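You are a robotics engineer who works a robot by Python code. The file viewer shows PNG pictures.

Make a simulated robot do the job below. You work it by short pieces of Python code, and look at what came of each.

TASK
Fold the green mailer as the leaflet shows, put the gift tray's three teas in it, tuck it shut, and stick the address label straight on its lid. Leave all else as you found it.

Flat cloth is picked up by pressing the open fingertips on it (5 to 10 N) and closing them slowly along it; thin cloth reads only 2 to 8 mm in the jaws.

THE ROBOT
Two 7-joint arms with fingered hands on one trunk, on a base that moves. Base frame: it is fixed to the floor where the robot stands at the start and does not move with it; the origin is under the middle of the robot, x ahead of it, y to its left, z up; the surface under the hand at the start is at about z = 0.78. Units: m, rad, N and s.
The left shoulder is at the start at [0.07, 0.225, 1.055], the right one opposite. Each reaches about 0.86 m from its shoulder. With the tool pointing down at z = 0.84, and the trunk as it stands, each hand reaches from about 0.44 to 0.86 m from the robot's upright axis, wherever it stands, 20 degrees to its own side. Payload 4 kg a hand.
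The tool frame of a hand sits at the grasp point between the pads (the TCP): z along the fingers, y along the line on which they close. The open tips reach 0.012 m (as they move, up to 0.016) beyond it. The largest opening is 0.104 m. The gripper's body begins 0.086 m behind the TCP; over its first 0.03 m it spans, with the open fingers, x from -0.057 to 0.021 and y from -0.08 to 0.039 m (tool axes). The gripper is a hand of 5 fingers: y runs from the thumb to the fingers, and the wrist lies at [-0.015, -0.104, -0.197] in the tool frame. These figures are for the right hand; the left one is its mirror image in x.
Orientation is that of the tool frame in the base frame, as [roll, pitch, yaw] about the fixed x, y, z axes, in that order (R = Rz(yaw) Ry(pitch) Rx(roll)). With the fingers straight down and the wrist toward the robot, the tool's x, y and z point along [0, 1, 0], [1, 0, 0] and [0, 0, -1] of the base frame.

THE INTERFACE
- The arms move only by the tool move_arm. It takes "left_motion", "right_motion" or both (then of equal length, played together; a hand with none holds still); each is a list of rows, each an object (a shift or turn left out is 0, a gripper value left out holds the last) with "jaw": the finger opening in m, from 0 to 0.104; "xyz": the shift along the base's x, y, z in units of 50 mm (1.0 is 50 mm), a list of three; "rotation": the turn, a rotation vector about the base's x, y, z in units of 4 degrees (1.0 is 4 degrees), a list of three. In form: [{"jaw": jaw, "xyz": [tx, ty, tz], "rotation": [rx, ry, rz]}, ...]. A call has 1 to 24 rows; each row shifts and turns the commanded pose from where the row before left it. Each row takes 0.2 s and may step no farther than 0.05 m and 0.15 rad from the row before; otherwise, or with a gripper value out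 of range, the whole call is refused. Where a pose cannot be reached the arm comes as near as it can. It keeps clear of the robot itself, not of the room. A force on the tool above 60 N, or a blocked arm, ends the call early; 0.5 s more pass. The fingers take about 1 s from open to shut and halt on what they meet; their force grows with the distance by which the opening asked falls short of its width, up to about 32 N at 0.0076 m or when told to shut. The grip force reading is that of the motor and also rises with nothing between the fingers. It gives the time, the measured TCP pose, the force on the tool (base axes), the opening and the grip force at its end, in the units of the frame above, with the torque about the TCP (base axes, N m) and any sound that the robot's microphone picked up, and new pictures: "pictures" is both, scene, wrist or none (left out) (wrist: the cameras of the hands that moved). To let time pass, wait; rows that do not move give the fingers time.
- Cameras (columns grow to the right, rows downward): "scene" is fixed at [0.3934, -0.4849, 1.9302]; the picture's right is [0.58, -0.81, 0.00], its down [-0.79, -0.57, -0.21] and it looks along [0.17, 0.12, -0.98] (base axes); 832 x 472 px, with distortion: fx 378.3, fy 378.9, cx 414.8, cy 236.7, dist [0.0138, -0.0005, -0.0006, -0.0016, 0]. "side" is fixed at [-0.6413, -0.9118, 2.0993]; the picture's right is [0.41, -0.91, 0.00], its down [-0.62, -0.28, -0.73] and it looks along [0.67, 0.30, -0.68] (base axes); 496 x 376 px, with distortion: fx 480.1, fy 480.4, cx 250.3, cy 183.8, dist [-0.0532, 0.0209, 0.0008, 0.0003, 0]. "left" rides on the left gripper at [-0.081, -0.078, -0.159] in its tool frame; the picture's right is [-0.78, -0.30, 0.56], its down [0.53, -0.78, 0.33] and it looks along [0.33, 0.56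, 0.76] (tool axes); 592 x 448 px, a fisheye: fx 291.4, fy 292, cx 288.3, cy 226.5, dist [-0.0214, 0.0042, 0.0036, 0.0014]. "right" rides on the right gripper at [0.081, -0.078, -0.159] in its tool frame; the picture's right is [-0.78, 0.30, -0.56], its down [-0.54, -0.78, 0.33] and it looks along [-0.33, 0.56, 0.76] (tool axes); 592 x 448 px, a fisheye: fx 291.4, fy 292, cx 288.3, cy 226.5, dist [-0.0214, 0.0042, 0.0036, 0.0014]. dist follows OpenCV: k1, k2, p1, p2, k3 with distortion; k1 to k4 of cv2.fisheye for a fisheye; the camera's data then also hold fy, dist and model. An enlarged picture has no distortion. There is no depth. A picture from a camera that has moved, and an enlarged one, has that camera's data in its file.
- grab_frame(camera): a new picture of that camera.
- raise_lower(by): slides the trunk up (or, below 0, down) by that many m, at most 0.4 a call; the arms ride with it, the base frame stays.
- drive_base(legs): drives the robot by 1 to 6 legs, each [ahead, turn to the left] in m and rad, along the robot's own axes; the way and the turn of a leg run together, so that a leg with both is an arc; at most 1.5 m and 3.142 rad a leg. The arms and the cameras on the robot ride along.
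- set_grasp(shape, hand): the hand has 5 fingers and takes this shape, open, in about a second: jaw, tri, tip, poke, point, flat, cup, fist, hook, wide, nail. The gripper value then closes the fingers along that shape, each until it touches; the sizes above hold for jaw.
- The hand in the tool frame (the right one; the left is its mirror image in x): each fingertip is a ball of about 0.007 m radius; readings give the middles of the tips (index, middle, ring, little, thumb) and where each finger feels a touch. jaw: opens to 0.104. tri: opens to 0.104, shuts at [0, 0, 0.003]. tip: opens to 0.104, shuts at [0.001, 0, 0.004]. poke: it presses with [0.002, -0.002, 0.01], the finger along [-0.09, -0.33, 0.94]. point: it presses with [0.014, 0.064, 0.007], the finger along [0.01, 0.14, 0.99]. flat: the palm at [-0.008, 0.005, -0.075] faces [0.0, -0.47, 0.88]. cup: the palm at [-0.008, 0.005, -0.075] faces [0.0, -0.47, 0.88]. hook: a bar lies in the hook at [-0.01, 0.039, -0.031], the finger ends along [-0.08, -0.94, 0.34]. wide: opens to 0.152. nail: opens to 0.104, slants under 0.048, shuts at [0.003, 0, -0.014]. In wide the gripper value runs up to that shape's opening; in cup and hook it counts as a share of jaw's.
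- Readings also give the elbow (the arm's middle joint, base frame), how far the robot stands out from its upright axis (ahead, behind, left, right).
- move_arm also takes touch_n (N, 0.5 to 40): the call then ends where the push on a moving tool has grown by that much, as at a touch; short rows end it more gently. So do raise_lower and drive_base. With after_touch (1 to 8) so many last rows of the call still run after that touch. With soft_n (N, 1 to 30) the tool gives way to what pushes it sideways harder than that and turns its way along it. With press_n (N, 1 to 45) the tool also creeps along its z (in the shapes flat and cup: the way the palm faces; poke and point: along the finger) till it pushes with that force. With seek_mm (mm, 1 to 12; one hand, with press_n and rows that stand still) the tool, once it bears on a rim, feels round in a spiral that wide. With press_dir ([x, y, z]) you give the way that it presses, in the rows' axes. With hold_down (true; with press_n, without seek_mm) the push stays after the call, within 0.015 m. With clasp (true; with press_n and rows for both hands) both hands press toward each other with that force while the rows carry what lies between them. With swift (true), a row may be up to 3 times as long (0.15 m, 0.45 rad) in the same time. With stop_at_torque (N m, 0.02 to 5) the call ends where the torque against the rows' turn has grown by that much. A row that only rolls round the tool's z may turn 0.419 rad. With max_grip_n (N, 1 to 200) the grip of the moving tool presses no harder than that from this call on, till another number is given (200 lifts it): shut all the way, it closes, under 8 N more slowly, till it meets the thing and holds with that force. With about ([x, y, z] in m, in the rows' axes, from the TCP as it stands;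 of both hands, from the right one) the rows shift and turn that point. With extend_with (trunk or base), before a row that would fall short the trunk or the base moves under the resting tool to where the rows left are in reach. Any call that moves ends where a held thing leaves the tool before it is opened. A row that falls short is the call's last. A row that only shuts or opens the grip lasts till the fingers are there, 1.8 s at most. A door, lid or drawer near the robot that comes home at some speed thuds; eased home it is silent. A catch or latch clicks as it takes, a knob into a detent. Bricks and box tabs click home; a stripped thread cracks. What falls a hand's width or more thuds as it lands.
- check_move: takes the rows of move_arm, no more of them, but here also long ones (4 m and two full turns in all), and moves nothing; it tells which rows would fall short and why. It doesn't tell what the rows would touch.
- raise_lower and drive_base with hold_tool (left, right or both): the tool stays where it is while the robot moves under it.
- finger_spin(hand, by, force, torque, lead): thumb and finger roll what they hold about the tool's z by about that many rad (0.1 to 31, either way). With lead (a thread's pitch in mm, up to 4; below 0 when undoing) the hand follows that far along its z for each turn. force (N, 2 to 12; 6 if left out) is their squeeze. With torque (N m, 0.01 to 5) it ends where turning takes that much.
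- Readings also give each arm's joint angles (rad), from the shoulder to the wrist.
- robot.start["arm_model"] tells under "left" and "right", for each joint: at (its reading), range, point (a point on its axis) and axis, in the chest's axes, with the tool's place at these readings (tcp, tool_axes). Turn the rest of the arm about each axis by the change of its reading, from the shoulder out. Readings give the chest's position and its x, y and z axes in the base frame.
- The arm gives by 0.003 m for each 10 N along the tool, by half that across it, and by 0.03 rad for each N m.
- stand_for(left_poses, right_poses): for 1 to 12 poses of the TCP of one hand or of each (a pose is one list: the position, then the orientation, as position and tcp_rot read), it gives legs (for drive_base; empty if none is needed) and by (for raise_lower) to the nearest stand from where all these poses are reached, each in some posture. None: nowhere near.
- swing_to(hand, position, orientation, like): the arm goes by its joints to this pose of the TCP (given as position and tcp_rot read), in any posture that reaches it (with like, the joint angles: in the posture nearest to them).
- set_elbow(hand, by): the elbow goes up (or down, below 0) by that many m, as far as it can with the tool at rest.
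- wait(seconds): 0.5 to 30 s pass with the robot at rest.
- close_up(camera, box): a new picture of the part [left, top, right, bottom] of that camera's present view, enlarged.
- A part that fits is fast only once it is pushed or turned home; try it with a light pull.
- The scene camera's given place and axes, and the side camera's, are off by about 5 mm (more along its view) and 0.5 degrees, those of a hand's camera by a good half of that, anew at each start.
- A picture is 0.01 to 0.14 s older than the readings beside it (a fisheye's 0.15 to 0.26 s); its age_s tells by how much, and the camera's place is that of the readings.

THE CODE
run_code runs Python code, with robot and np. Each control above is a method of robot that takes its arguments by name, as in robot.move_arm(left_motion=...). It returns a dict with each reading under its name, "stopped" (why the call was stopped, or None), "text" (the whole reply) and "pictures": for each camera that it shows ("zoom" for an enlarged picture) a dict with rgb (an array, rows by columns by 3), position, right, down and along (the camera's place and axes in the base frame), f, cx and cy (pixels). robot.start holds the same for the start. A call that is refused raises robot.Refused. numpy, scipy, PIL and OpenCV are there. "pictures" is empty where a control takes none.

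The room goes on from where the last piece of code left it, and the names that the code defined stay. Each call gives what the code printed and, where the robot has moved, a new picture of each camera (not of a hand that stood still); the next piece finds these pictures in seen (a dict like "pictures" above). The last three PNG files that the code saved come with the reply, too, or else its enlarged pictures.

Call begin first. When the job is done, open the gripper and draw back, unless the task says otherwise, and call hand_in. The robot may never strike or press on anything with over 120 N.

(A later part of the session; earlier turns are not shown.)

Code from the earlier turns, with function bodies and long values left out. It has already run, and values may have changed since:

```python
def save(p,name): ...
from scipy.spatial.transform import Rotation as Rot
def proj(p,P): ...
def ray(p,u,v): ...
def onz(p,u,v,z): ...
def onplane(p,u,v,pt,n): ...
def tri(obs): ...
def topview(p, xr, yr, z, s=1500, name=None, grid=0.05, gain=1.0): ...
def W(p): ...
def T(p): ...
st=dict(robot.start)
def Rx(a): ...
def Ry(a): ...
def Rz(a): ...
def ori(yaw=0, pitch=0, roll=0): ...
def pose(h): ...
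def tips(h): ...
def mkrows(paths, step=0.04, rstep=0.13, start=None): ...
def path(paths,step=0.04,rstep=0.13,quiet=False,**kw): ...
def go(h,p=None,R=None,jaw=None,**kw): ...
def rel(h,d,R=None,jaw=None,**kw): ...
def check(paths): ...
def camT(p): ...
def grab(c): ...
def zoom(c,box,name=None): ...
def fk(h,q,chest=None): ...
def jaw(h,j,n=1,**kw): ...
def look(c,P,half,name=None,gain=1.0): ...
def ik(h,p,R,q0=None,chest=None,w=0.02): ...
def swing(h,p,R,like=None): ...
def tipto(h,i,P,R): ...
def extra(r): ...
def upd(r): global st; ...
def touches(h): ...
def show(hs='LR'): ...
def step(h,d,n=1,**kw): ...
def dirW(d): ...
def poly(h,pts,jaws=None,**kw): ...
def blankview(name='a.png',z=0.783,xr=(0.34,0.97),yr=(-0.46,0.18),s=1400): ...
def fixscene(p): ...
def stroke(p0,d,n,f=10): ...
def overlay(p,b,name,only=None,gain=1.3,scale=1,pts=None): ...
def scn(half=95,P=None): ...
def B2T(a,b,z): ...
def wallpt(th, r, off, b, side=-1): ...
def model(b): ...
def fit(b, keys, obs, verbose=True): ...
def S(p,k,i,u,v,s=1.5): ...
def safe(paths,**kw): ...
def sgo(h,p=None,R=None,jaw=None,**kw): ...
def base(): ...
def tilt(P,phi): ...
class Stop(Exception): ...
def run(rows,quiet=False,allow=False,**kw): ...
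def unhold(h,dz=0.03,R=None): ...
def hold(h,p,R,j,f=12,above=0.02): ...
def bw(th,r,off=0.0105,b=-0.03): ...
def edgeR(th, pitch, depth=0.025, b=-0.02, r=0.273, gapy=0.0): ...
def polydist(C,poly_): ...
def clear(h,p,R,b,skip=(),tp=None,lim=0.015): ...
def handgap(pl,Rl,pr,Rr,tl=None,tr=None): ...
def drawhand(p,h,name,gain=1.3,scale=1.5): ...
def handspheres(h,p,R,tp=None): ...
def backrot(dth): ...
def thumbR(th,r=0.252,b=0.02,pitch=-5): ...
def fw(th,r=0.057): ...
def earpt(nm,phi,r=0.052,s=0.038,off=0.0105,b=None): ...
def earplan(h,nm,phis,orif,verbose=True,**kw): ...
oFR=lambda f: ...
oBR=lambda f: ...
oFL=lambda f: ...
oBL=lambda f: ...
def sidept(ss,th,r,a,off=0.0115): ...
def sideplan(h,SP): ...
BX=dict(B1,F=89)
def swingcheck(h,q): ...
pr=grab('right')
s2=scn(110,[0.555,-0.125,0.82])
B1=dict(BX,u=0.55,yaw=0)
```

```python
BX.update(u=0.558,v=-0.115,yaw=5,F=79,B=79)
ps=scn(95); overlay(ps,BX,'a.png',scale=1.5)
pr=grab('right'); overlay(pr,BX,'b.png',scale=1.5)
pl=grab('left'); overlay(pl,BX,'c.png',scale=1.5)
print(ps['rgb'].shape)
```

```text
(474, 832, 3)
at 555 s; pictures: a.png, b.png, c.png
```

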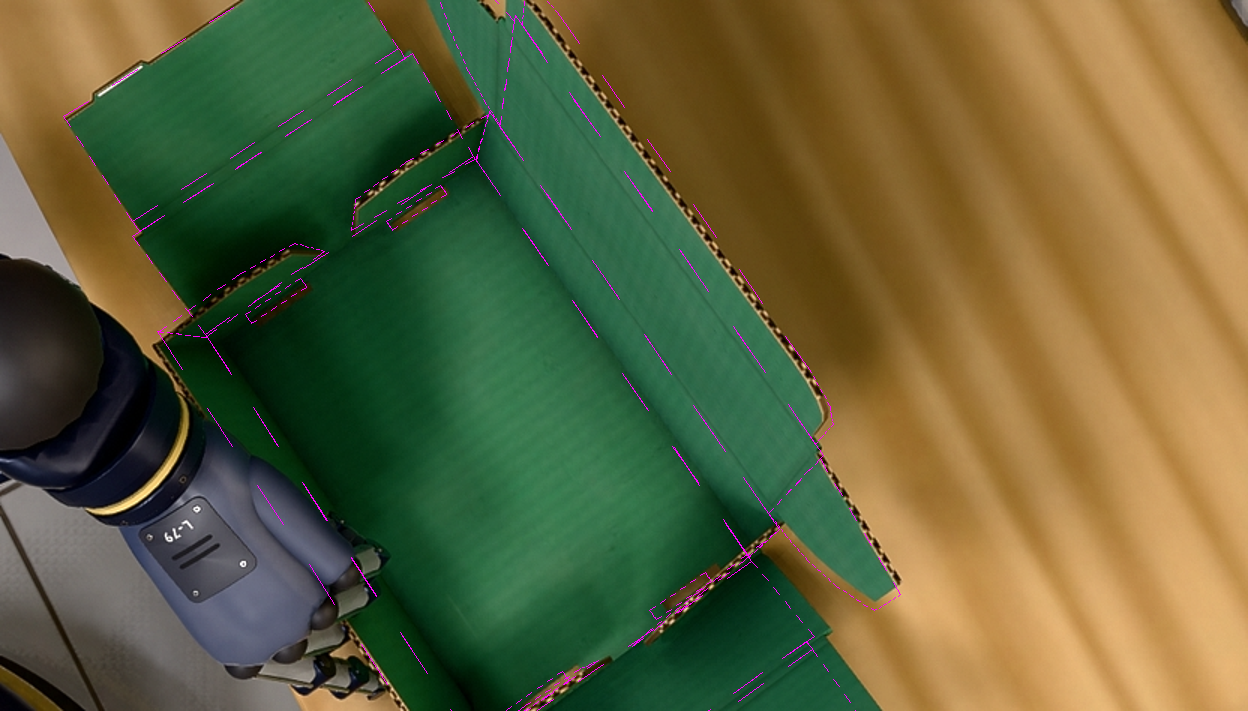

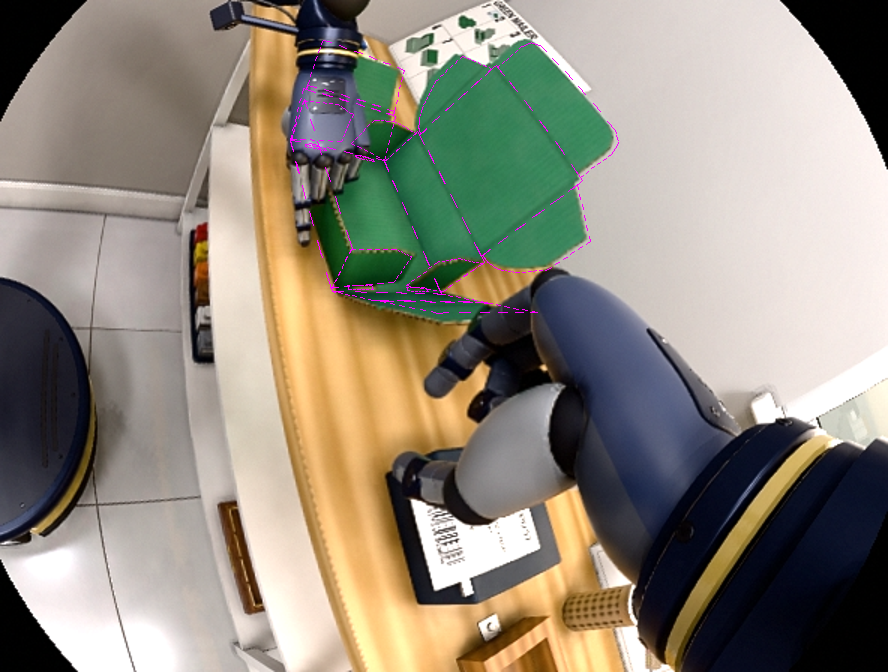

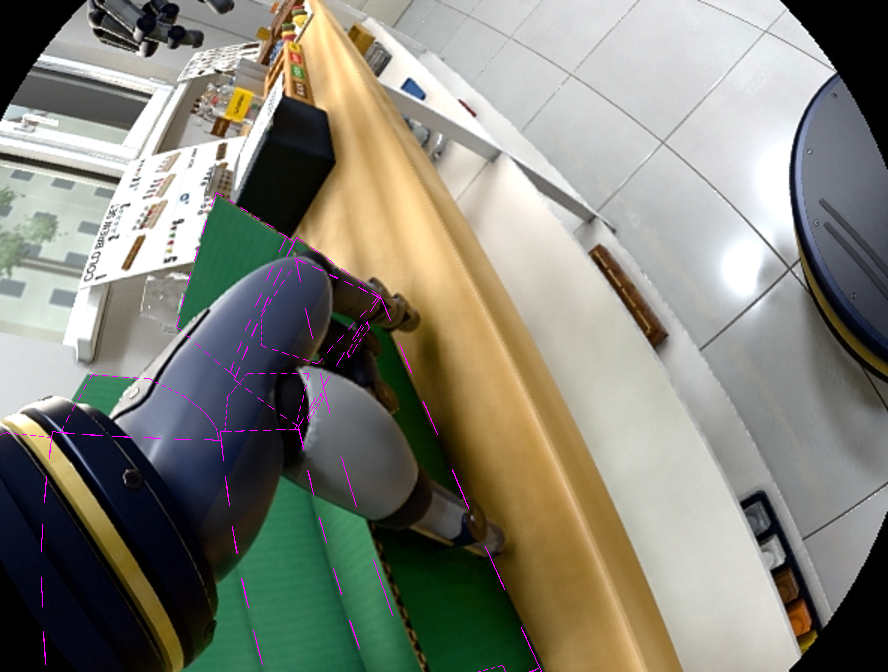

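```python
pl_,Rl_=pose('L')
for a,b,yw,pit,rl in [(0.01,-0.06,90,0,0),(0.015,-0.06,90,0,0),(0.02,-0.06,85,0,0),(0.015,-0.06,70,0,0),(0.02,-0.05,60,0,0),(0.01,-0.06,95,0,-5)]:
    p=B2T(a,b,0.793);R=ori(yw,pit,rl)
    print((a,b,yw),clear('R',p,R,BX,skip=('base',)),handgap(pl_,Rl_,p,R),handgap(pl_-Rl_[:,2]*0.06,Rl_,p,R), check({'R':[(p+[0,0,0.12],R,None),(p,R,None)]}) )
print(st['right_fingertips'],st['left_fingertips'])
```

```text
CHECK every row is in reach
right fingertips at the last pose, as now bent (base frame): [[0.455, -0.38, 0.789], [0.452, -0.407, 0.84], [0.465, -0.417, 0.848], [0.476, -0.423, 0.855], [0.436, -0.421, 0.79]]
(0.01, -0.06, 90) [('eFR', 'thumb', 10), ('eBR', 'thumb', 6)] ('f3', 'palm', 55) ('palm', 'cam', 74) {'stopped': None, 'text': 'every row is in reach\nright fingertips at the last pose, as now bent (base frame): [[0.455, -0.38, 0.789], [0.452, -0.407, 0.84], [0.465, -0.417, 0.848], [0.476, -0.423, 0.855], [0.436, -0.421, 0.79]]', 'every row is in reach': '', 'right fingertips at the last pose, as now bent (base frame)': [[0.455, -0.38, 0.789], [0.452, -0.407, 0.84], [0.465, -0.417, 0.848], [0.476, -0.423, 0.855], [0.436, -0.421, 0.79]], 'pictures': {}}
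CHECK every row is in reach
right fingertips at the last pose, as now bent (base frame): [[0.459, -0.382, 0.789], [0.457, -0.408, 0.84], [0.47, -0.419, 0.848], [0.48, -0.425, 0.855], [0.441, -0.423, 0.79]]
(0.015, -0.06, 90) [('eFR', 'thumb', 14), ('eBR', 'thumb', 3)] ('f3', 'palm', 60) ('palm', 'cam', 75) {'stopped': None, 'text': 'every row is in reach\nright fingertips at the last pose, as now bent (base frame): [[0.459, -0.382, 0.789], [0.457, -0.408, 0.84], [0.47, -0.419, 0.848], [0.48, -0.425, 0.855], [0.441, -0.423, 0.79]]', 'every row is in reach': '', 'right fingertips at the last pose, as now bent (base frame)': [[0.459, -0.382, 0.789], [0.457, -0.408, 0.84], [0.47, -0.419, 0.848], [0.48, -0.425, 0.855], [0.441, -0.423, 0.79]], 'pictures': {}}
CHECK every row is in reach
right fingertips at the last pose, as now bent (base frame): [[0.466, -0.384, 0.789], [0.461, -0.411, 0.84], [0.473, -0.422, 0.848], [0.483, -0.429, 0.855], [0.443, -0.423, 0.79]]
(0.02, -0.06, 85) [('B', 'f3', 12), ('eBR', 'thumb', 3), ('lid', 'palm', 8)] ('f3', 'palm', 68) ('palm', 'cam', 67) {'stopped': None, 'text': 'every row is in reach\nright fingertips at the last pose, as now bent (base frame): [[0.466, -0.384, 0.789], [0.461, -0.411, 0.84], [0.473, -0.422, 0.848], [0.483, -0.429, 0.855], [0.443, -0.423, 0.79]]', 'every row is in reach': '', 'right fingertips at the last pose, as now bent (base frame)': [[0.466, -0.384, 0.789], [0.461, -0.411, 0.84], [0.473, -0.422, 0.848], [0.483, -0.429, 0.855], [0.443, -0.423, 0.79]], 'pictures': {}}
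CHECK every row is in reach
right fingertips at the last pose, as now bent (base frame): [[0.466, -0.386, 0.789], [0.454, -0.41, 0.84], [0.463, -0.424, 0.848], [0.471, -0.434, 0.855], [0.434, -0.418, 0.79]]
(0.015, -0.06, 70) [('eFR', 'thumb', 6), ('B', 'f3', 14), ('lid', 'palm', 10)] ('palm', 'thumb', 62) ('palm', 'cam', 38) {'stopped': None, 'text': 'every row is in reach\nright fingertips at the last pose, as now bent (base frame): [[0.466, -0.386, 0.789], [0.454, -0.41, 0.84], [0.463, -0.424, 0.848], [0.471, -0.434, 0.855], [0.434, -0.418, 0.79]]', 'every row is in reach': '', 'right fingertips at the last pose, as now bent (base frame)': [[0.466, -0.386, 0.789], [0.454, -0.41, 0.84], [0.463, -0.424, 0.848], [0.471, -0.434, 0.855], [0.434, -0.418, 0.79]], 'pictures': {}}
CHECK every row is in reach
right fingertips at the last pose, as now bent (base frame): [[0.476, -0.381, 0.789], [0.461, -0.403, 0.84], [0.467, -0.419, 0.848], [0.473, -0.429, 0.855], [0.44, -0.407, 0.79]]
(0.02, -0.05, 60) [('B', 'f3', 9), ('lid', 'palm', 5)] ('palm', 'cam', 52) ('palm', 'cam', 10) {'stopped': None, 'text': 'every row is in reach\nright fingertips at the last pose, as now bent (base frame): [[0.476, -0.381, 0.789], [0.461, -0.403, 0.84], [0.467, -0.419, 0.848], [0.473, -0.429, 0.855], [0.44, -0.407, 0.79]]', 'every row is in reach': '', 'right fingertips at the last pose, as now bent (base frame)': [[0.476, -0.381, 0.789], [0.461, -0.403, 0.84], [0.467, -0.419, 0.848], [0.473, -0.429, 0.855], [0.44, -0.407, 0.79]], 'pictures': {}}
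CHECK every row is in reach
right fingertips at the last pose, as now bent (base frame): [[0.453, -0.379, 0.789], [0.449, -0.404, 0.841], [0.462, -0.413, 0.85], [0.472, -0.418, 0.858], [0.438, -0.422, 0.79]]
(0.01, -0.06, 95) [('eFR', 'thumb', 9), ('eBR', 'thumb', 7)] ('f3', 'palm', 45) ('f3', 'palm', 74) {'stopped': None, 'text': 'every row is in reach\nright fingertips at the last pose, as now bent (base frame): [[0.453, -0.379, 0.789], [0.449, -0.404, 0.841], [0.462, -0.413, 0.85], [0.472, -0.418, 0.858], [0.438, -0.422, 0.79]]', 'every row is in reach': '', 'right fingertips at the last pose, as now bent (base frame)': [[0.453, -0.379, 0.789], [0.449, -0.404, 0.841], [0.462, -0.413, 0.85], [0.472, -0.418, 0.858], [0.438, -0.422, 0.79]], 'pictures': {}}
[[0.0006, 0.0222, 0.0036], [-0.0101, -0.0031, -0.0472], [-0.0248, -0.0074, -0.0544], [-0.0375, -0.0077, -0.0618], [-0.0002, -0.0227, 0.0022]] [[0.001, 0.0562, 0.0027], [0.0103, -0.0034, -0.0465], [0.0253, -0.0074, -0.0546], [0.036, -0.0076, -0.0611], [0.0002, -0.0581, 0.0017]]
at 555 s; pictures: scene, side
```

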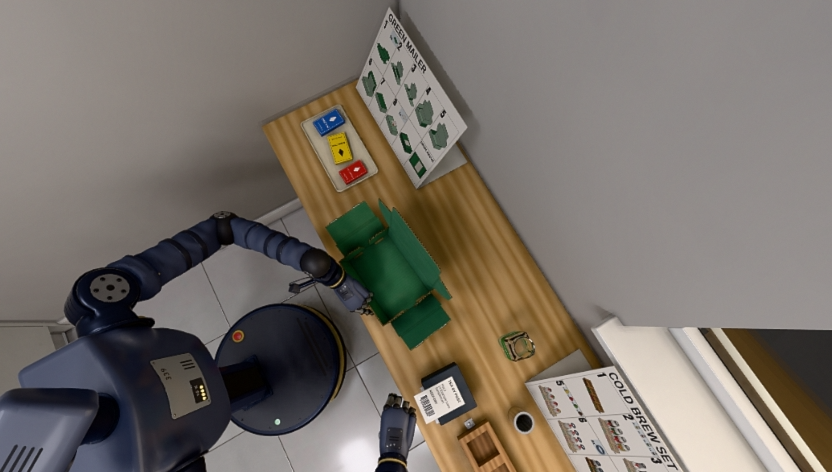

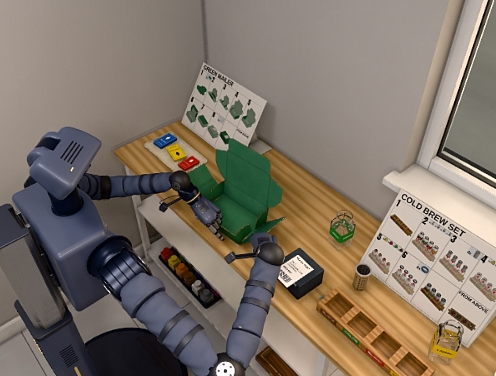

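```python
def sweep(h,Q,b=None,skip=('base',),n=8,lim=0.006,other=True):
    b=b or BX;cur=pose(h);o='L' if h=='R' else 'R';out={}
    for k,w in enumerate(Q):
        p=np.array(w[0],float);R=w[1] if w[1] is not None else cur[1]
        rv=Rot.from_matrix(R@cur[1].T).as_rotvec()
        for t in np.linspace(0,1,n+1)[1:]:
            pp=cur[0]+(p-cur[0])*t;RR=Rot.from_rotvec(rv*t).as_matrix()@cur[1]
            for nm,part,d in clear(h,pp,RR,b,skip=skip,lim=lim):
                if (k,nm) not in out or d<out[(k,nm)][1]: out[(k,nm)]=(part,d)
            if other:
                g=handgap(pp,RR,*pose('R')) if h=='L' else handgap(*pose('L'),pp,RR)
                if g[2]<20 and ((k,'hand') not in out or g[2]<out[(k,'hand')][2]): out[(k,'hand')]=g
        cur=(p,R)
    return out
R=ori(93,0,0);p=B2T(0.005,-0.05,0.793)
Q=[(np.array([0.47,-0.36,0.97]),ori(80,0,0),0.03),(p+[0,0,0.14],R,0.03),(p,R,0.03)]
print(sweep('R',Q))
safe({'R':Q[:2]})
hold('R',p,R,0.03,12)
ps=scn(95); overlay(ps,BX,'a.png',scale=1.5)
```

```text
{}
R p [ 0.566  -0.1648  0.9334] z [ 0. -0. -1.] y [-0.05  1.   -0.  ] F [ 0.6 -0.2  0.2] gap 0.0293 gf 0.0 tip touch None
  >> stopped in row 6 (right hand): the force on the tool changed by as much as was asked; the commanded pose now lies on the row's line, as far along as the tool got
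  >> right_still pressing with: 12
R p [ 0.5702 -0.1618  0.7955] z [-0.  0. -1.] y [-0.05  1.    0.  ] F [-0.4 -0.5 12.2] gap 0.0318 gf 0.1 tip touch [[0.0034, 0.0235, 0.0123], None, None, None, [0.0036, -0.0275, 0.0121]]
at 561 s; pictures: scene, right, side, a.png
```

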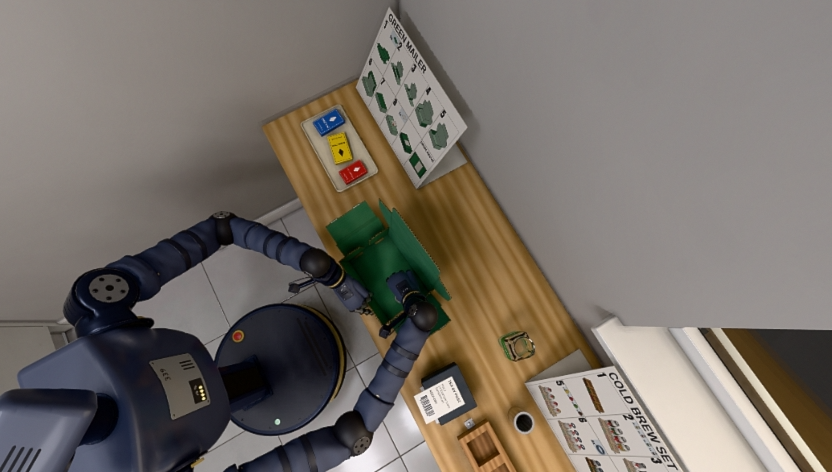

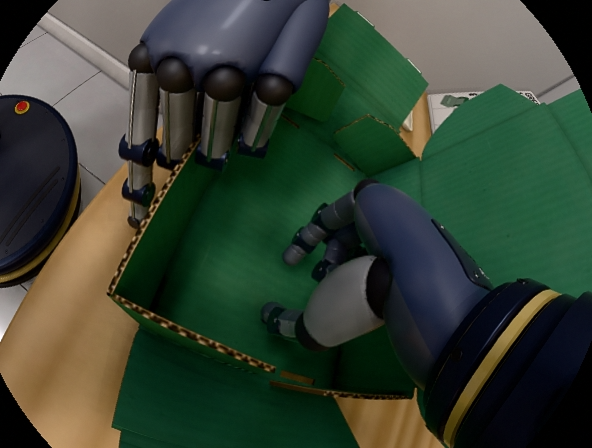

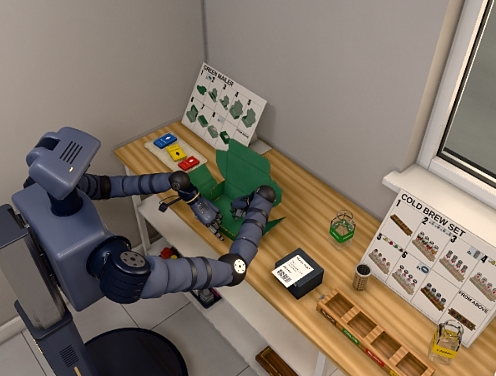

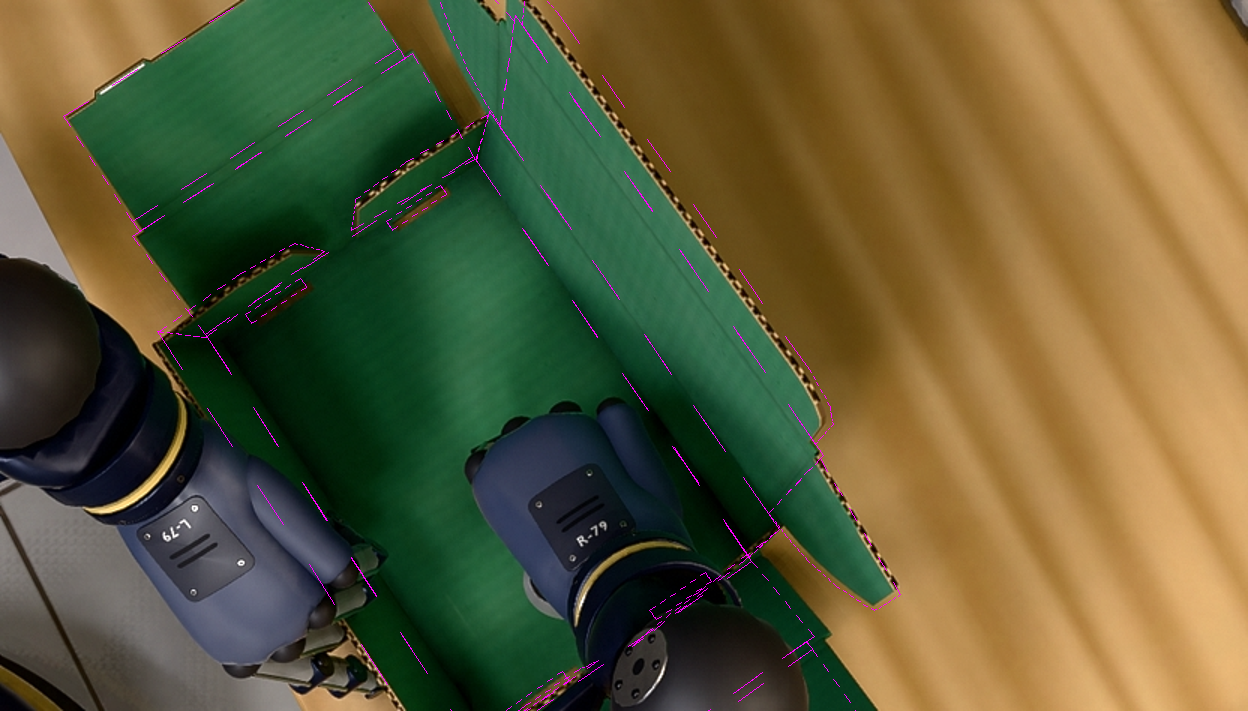

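```python
d=np.array([-0.19,-0.015,0.98])
for k in range(5):
    r=rel('L',d*0.006,step=0.003,allow=True)
    if r['stopped']: print(r['stopped'])
show('R')
```

```text
>> right_still pressing with: 12
L p [ 0.4634 -0.1264  0.8034] z [ 0.31 -0.01 -0.95] y [-0.   -1.    0.01] F [-0.9 -0.4  1.1] gap 0.0975 gf 0.0 tip touch [None, [0.0203, 0.0315, -0.0322], [0.0225, 0.0259, -0.0372], None, None]
  >> right_still pressing with: 12
L p [ 0.463  -0.1273  0.8098] z [ 0.31 -0.   -0.95] y [-0. -1.  0.] F [-0.2  1.2  0.8] gap 0.0975 gf 0.1 tip touch [None, [0.0185, 0.0062, -0.031], None, None, None]
  >> right_still pressing with: 12
L p [ 0.4626 -0.1256  0.8165] z [ 0.31 -0.01 -0.95] y [-0.   -1.    0.01] F [-0.1 -0.3  0.4] gap 0.0975 gf 0.1 tip touch None
  >> right_still pressing with: 12
L p [ 0.462  -0.1252  0.8206] z [ 0.31 -0.01 -0.95] y [-0.   -1.    0.01] F [ 0.4  0.5 -0.2] gap 0.0975 gf 0.1 tip touch None
  >> right_still pressing with: 12
L p [ 0.46   -0.1252  0.8254] z [ 0.31 -0.01 -0.95] y [-0.   -1.    0.01] F [-0.1 -0.2  0.3] gap 0.0975 gf 0.1 tip touch None
R p [ 0.5683 -0.1615  0.7947] z [ 0.  0. -1.] y [-0.05  1.    0.  ] F [-0.6  0.4 13.3] gap 0.0312 gf 0.1 tip touch [[0.003, 0.0243, 0.0124], None, None, None, [0.0042, -0.0273, 0.0124]]
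at 566 s; pictures: scene, left, side
```

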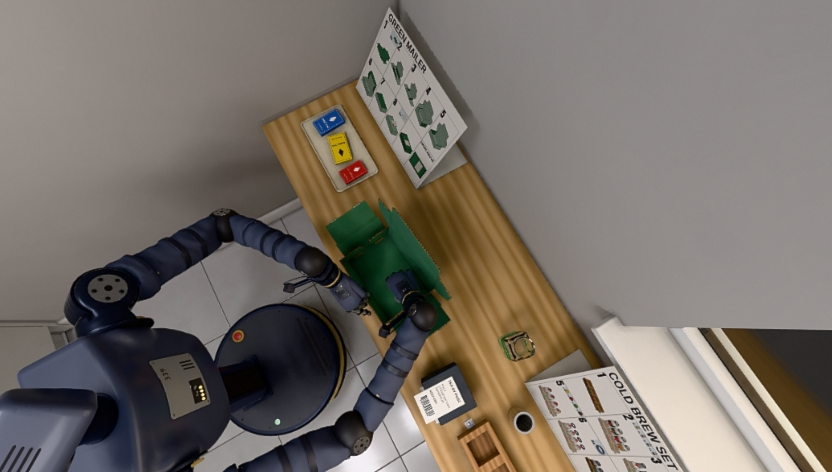

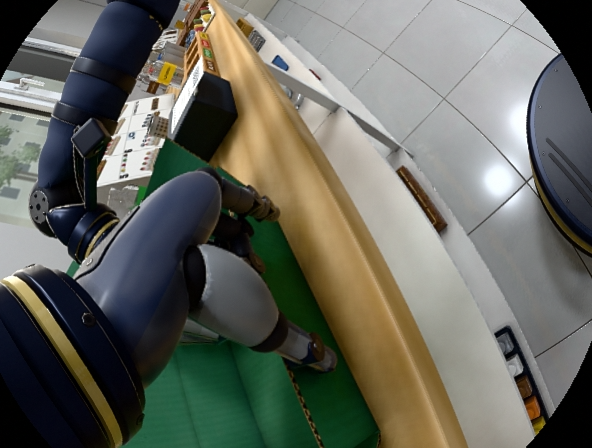

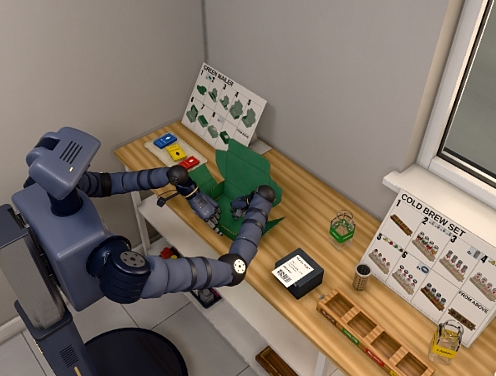

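```python
R=ori(-90+5,0,12)
p0=B2T(-0.105,0.0,0.839);p1=B2T(-0.0865,0.0,0.839)
print(clear('L',p0,R,dict(BX,F=77)),clear('L',p1,R,dict(BX,F=89)),handgap(p1,R,*pose('R')))
sgo('L',p0,R)
sgo('L',p1,R,step=0.005)
ps=scn(95); overlay(ps,dict(BX,F=89),'a.png',scale=1.5)
sgo('L',p0,R,step=0.01)
pr=grab('right'); overlay(pr,dict(BX,F=87),'b.png',scale=1.5)
```

```text
[('F', 'tip0', 9)] [('F', 'tip0', 2)] ('f3', 'palm', 38)
  >> right_still pressing with: 12
L p [ 0.454  -0.1255  0.8397] z [ 0.2   0.02 -0.98] y [ 0.08 -1.    0.  ] F [ 0.1  0.4 -0.7] gap 0.0975 gf 0.2 tip touch None
  >> right_still pressing with: 12
L p [ 0.4706 -0.1227  0.8405] z [ 0.2   0.02 -0.98] y [ 0.08 -1.    0.  ] F [-0.7 -0.1  0.7] gap 0.0974 gf 0.1 tip touch [None, None, None, None, [0.0056, -0.0579, 0.0028]]
  >> right_still pressing with: 12
L p [ 0.454 -0.123  0.837] z [ 0.22  0.02 -0.98] y [ 0.09 -1.   -0.  ] F [0.2 0.9 0.5] gap 0.1001 gf 0.1 tip touch None
at 569 s; pictures: scene, right, left, side, a.png, b.png
```

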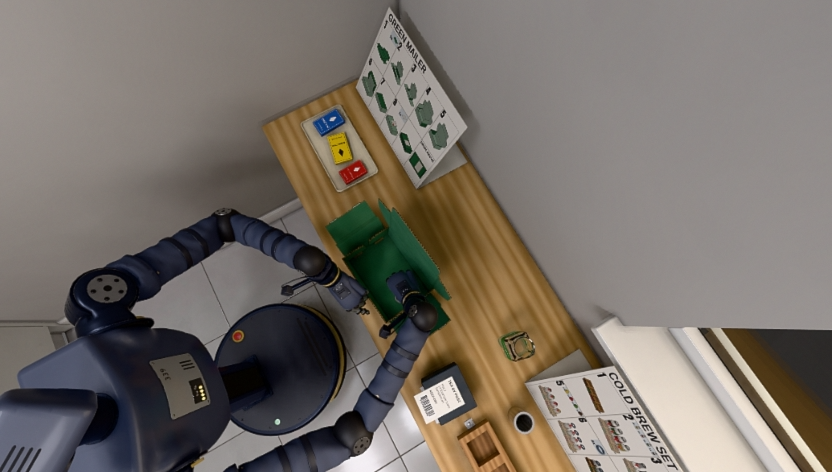

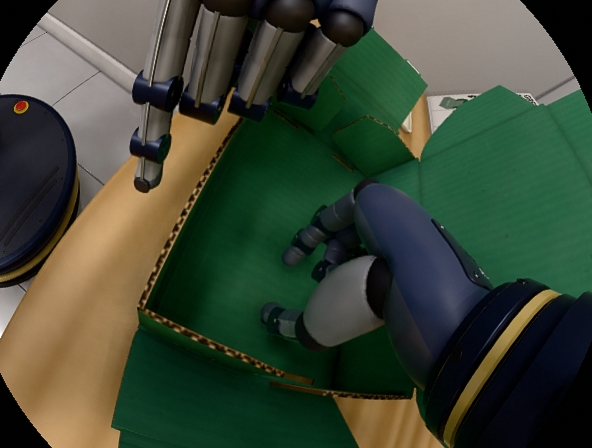

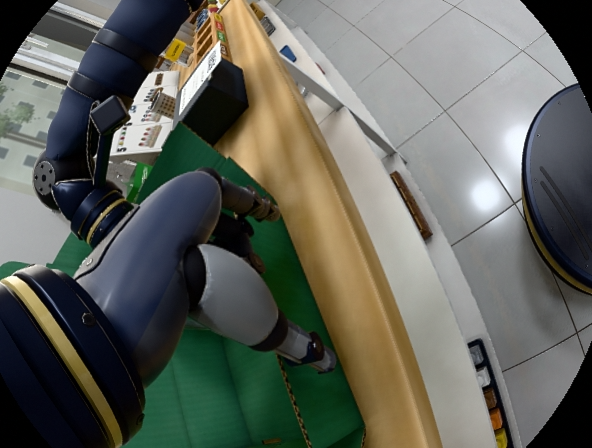

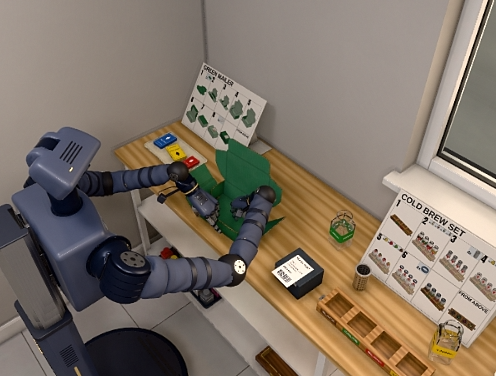

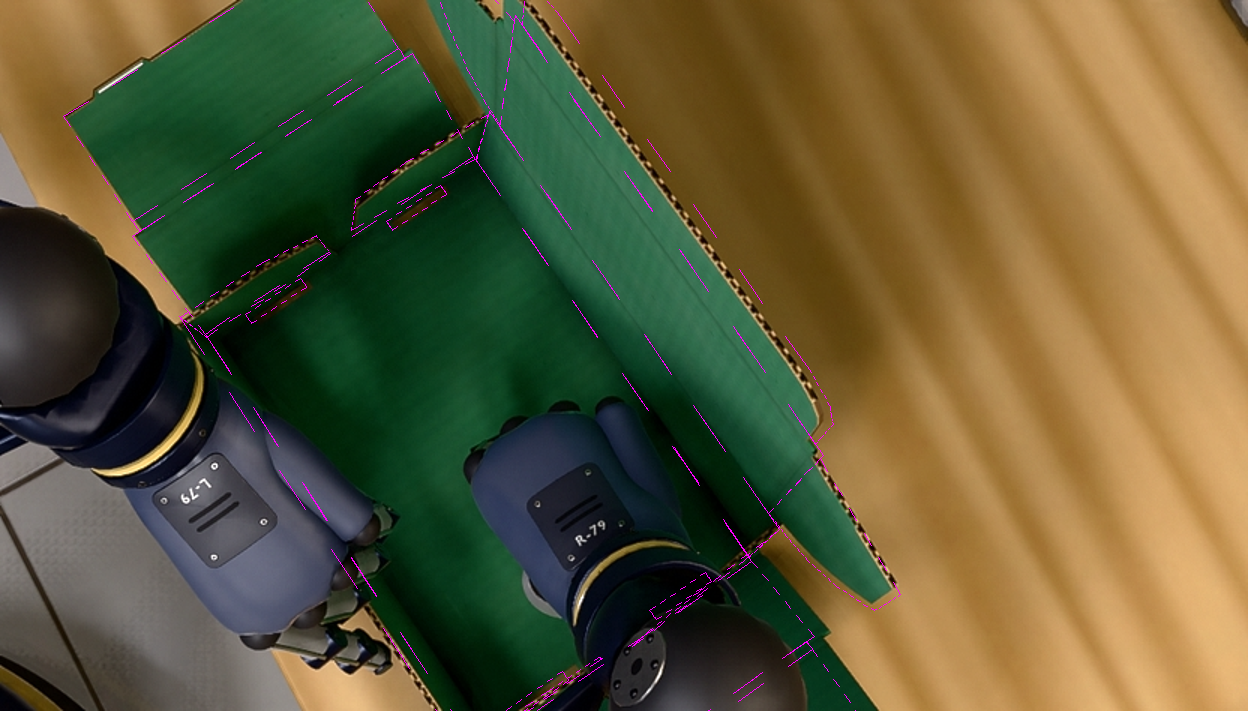

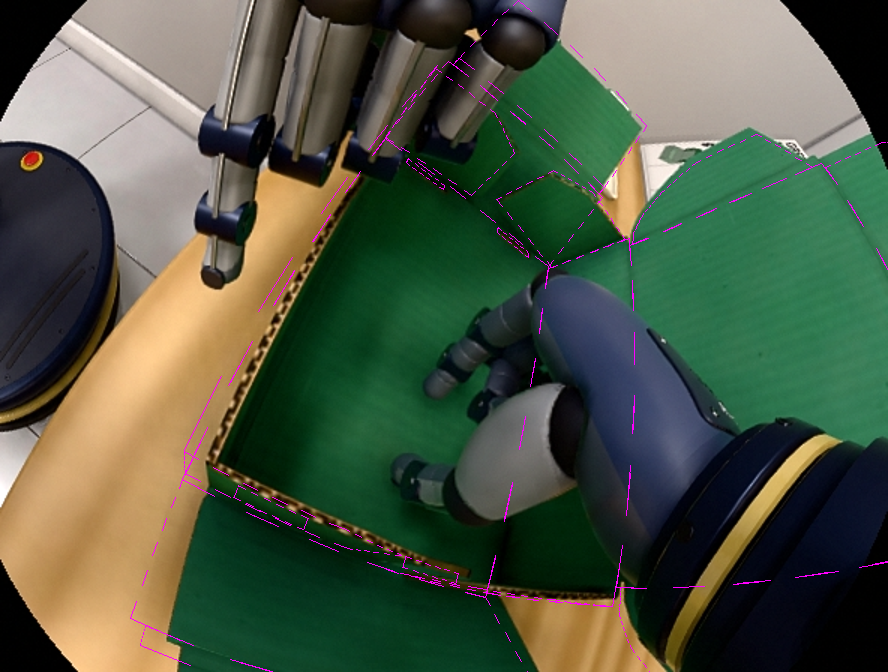

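```python
BX.update(F=87,yaw=6)
rel('L',[-0.005,0,0.11])
Q=[(np.array([0.47,0.06,0.98]),ori(-70,0,0),0.1)]
print(sweep('L',Q)); safe({'L':Q})
unhold('R',0.15); show('R')
Q=[(np.array([0.49,-0.30,0.98]),ori(75,0,0),0.03)]
print(sweep('R',Q)); safe({'R':Q})
r=upd(robot.drive_base(legs=[[0.07,0]])); base(); show('LR')
ps=scn(95,[BX['u']+0.02,BX['v'],0.8]); overlay(ps,BX,'a.png',scale=1.5)
pr=grab('right'); overlay(pr,BX,'b.png',scale=1.5)
pl=grab('left'); overlay(pl,BX,'c.png',scale=1.5)
```

```text
>> right_still pressing with: 12
L p [ 0.4484 -0.1229  0.9483] z [ 0.22  0.02 -0.98] y [ 0.09 -1.   -0.  ] F [-0.1  0.7 -1.2] gap 0.1001 gf 0.2 tip touch None
{}
  >> right_still pressing with: 12
L p [0.4693 0.0591 0.9806] z [-0. -0. -1.] y [ 0.34 -0.94  0.  ] F [ 0.9 -0.1  0. ] gap 0.0998 gf 0.1 tip touch None
R p [ 0.57   -0.1639  0.9375] z [-0.  0. -1.] y [-0.05  1.    0.  ] F [ 0.8 -0.8 -0.2] gap 0.0273 gf 0.0 tip touch None
{}
R p [ 0.487  -0.3005  0.9787] z [ 0.01  0.   -1.  ] y [0.25 0.97 0.  ] F [ 0.3 -0.5 -0.4] gap 0.0273 gf 0.0 tip touch None
robot [ 0.03  -0.143] 1.1 chest z 1.1412
L p [0.5389 0.0608 0.9787] z [-0. -0. -1.] y [ 0.34 -0.94  0.  ] F [-0.7  0.7 -0.7] gap 0.0998 gf 0.0 tip touch None
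R p [ 0.5552 -0.2976  0.9806] z [ 0.  0. -1.] y [0.25 0.97 0.  ] F [-0.1  0.3  0.6] gap 0.0273 gf 0.0 tip touch None
at 577 s; pictures: scene, right, left, side, a.png, b.png, c.png
```

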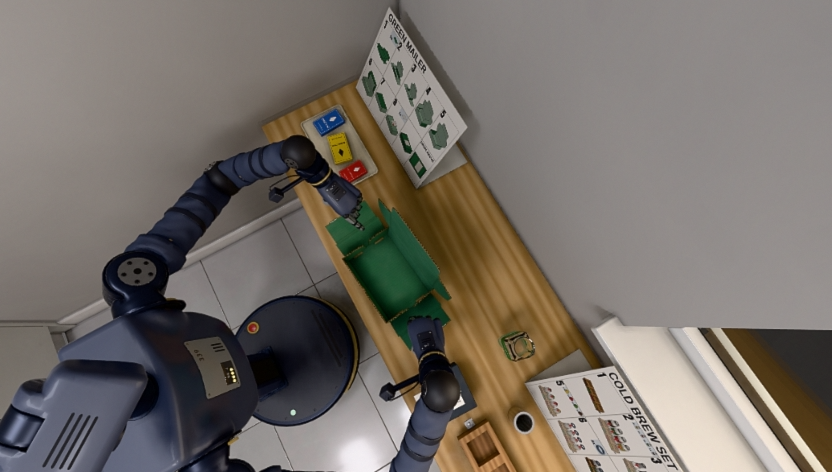

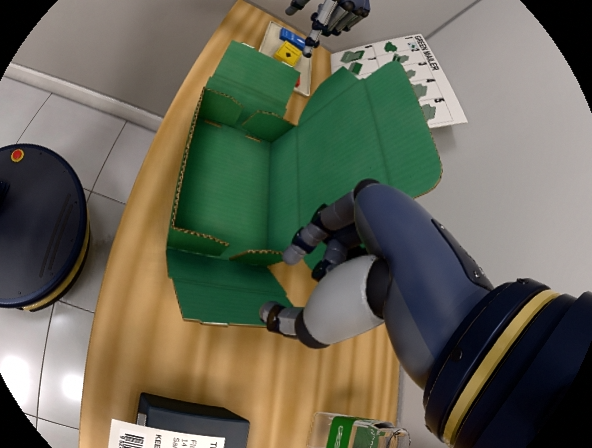

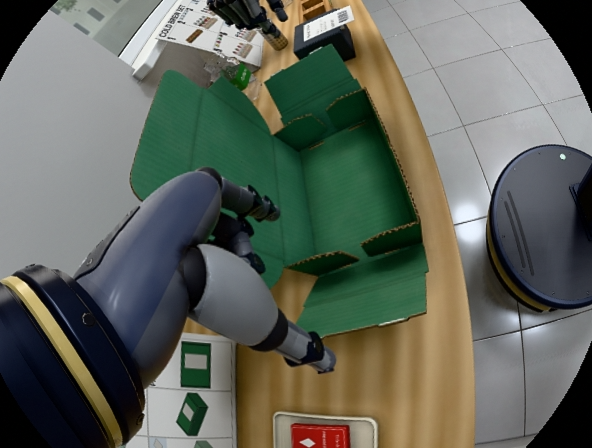

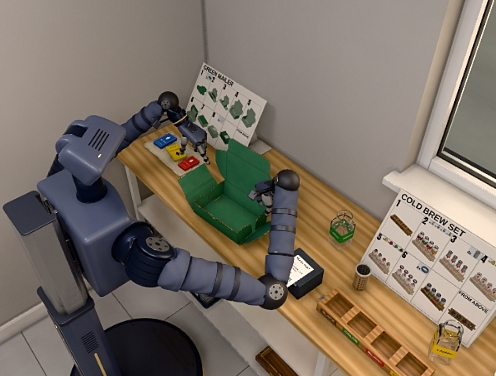

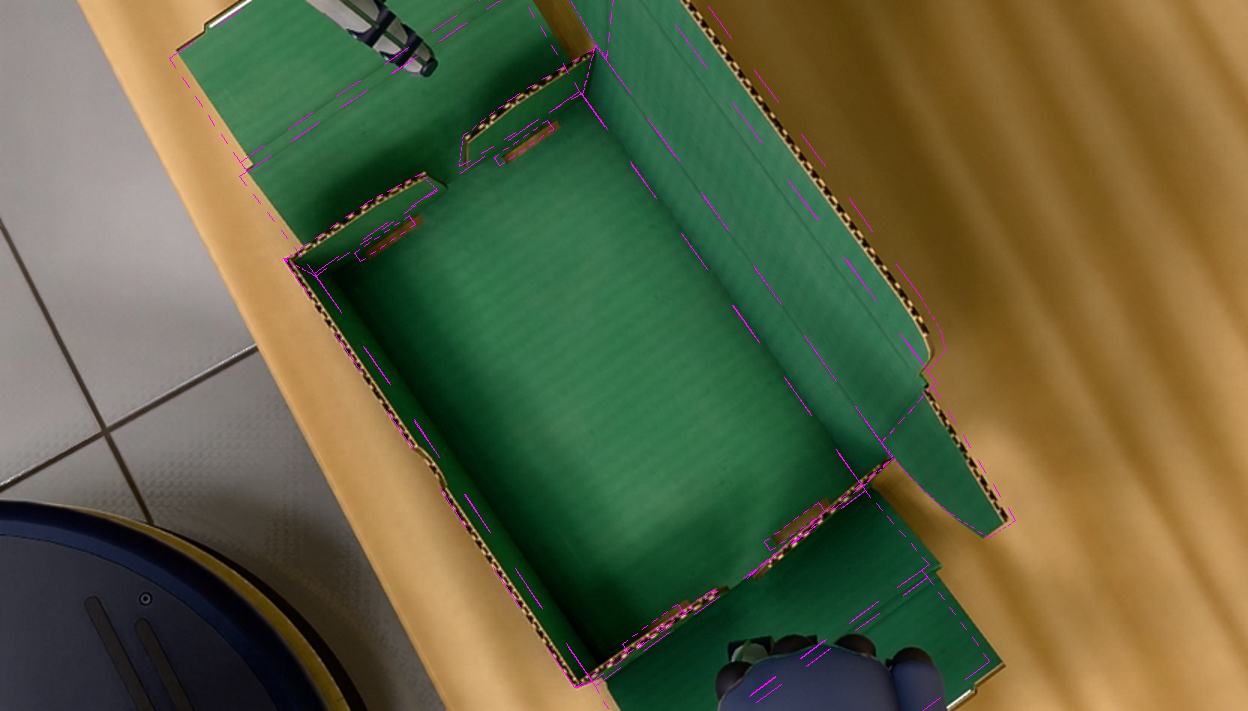

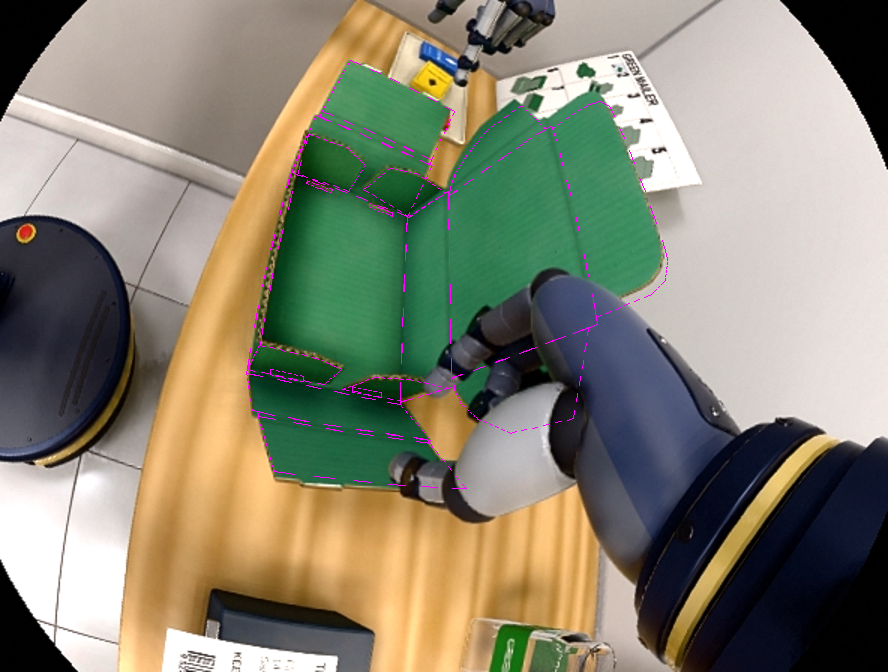

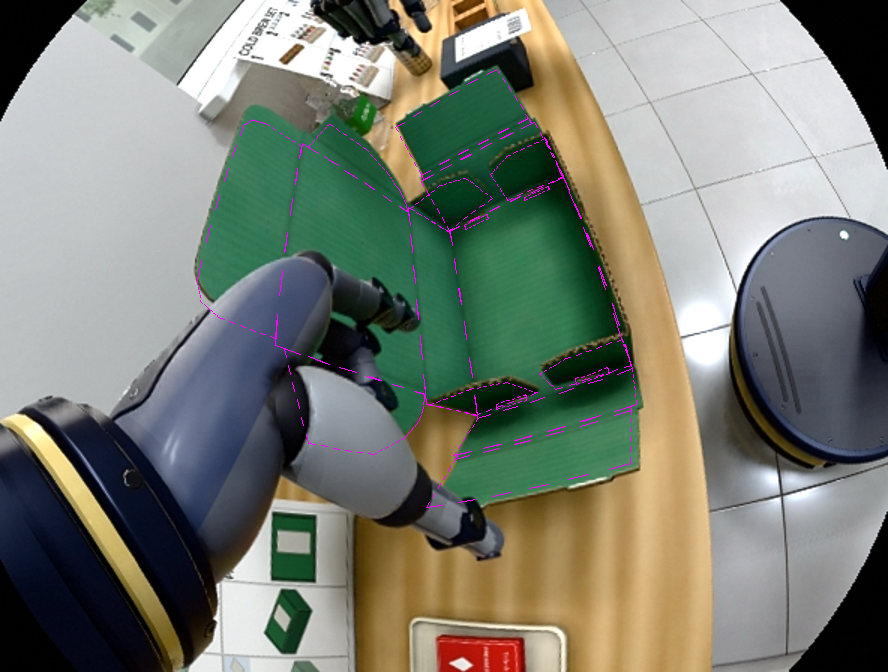

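```python
obs=[S(ps,'slFL','c',393,238),S(ps,'slBL','c',531,143),S(ps,'iL',2,176,50),S(ps,'sL',2,245,170),S(ps,'sR',1,941,567),S(ps,'iR',1,1001,663),
S(ps,'F',1,290,261),S(ps,'F',2,579,682),S(ps,'B',1,596,49),S(ps,'B',2,891,459),S(ps,'fR',5,986,536),
S(pl,'iL',2,639,468),S(pl,'sL',2,643,406),S(pr,'iR',2,273,477),S(pr,'iL',2,350,60),S(pr,'tuck',(3,4),651,210)]
b=fit(BX,['u','v','yaw','sL','sR','F','B','lid'],obs)
BX.update(b)
overlay(ps,BX,'a.png',scale=1.5)
print(st['left_joints'] if 'left_joints' in st else [k for k in st])
```

```text
{'u': 0.5596, 'v': -0.1155, 'yaw': 6.2, 'sL': 48.5, 'sR': 49.4, 'F': 87.6, 'B': 81.5, 'lid': 6.3} res [-2.2  0.7  0.4 -1.8  1.   0.3 -3.3  0.5  0.6 -2.4 -0.8  0.1 -1.7  1.7
 -0.1 -1.1 -0.4 -0.   0.   1.3  0.4  0.1 -2.   0.  -1.2  1.1  0.3 -0.2
 -0.6  0.   2.4 -2.1  0.3  4.7  1.   0.5  4.8 -0.1  0.4  2.3 -0.7  0.5
  1.  -0.6 -1.1  3.9]
['stopped', 'text', 'time_s', 'left_position', 'left_tcp_rot', 'left_contact_force', 'left_moment', 'left_finger_gap', 'left_grasp_force', 'left_shape', 'left_fingertips', 'left_joint angles', 'left_elbow', 'right_position', 'right_tcp_rot', 'right_contact_force', 'right_moment', 'right_finger_gap', 'right_grasp_force', 'right_shape', 'right_fingertips', 'right_joint angles', 'right_elbow', 'trunk travel left (down, up)', 'robot x, y, heading', 'stands out', 'chest position', 'chest axes', 'pictures', 'arm_model', "left joints allow a turn about the tool's z of", "right joints allow a turn about the tool's z of", 'left_mean force', 'right_mean force', 'left hand out of reach, approached as far as the arm can', 'stopped in row 8 (left hand)', 'left_still pressing with', 'stopped in row 8 (right hand)', 'stopped in row 9 (left hand)', 'stopped in row 7 (left hand)', 'stopped in row 5 (left hand)', 'stopped in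 row 4 (left hand)', 'stopped in row 3 (left hand)', 'stopped in row 1 (left hand)', 'stopped in row 7 (right hand)', 'right_still pressing with', 'stopped in row 5 (right hand)', 'stopped in row 10 (left hand)', 'stopped in row 6 (right hand)']
at 577 s; pictures: a.png
```

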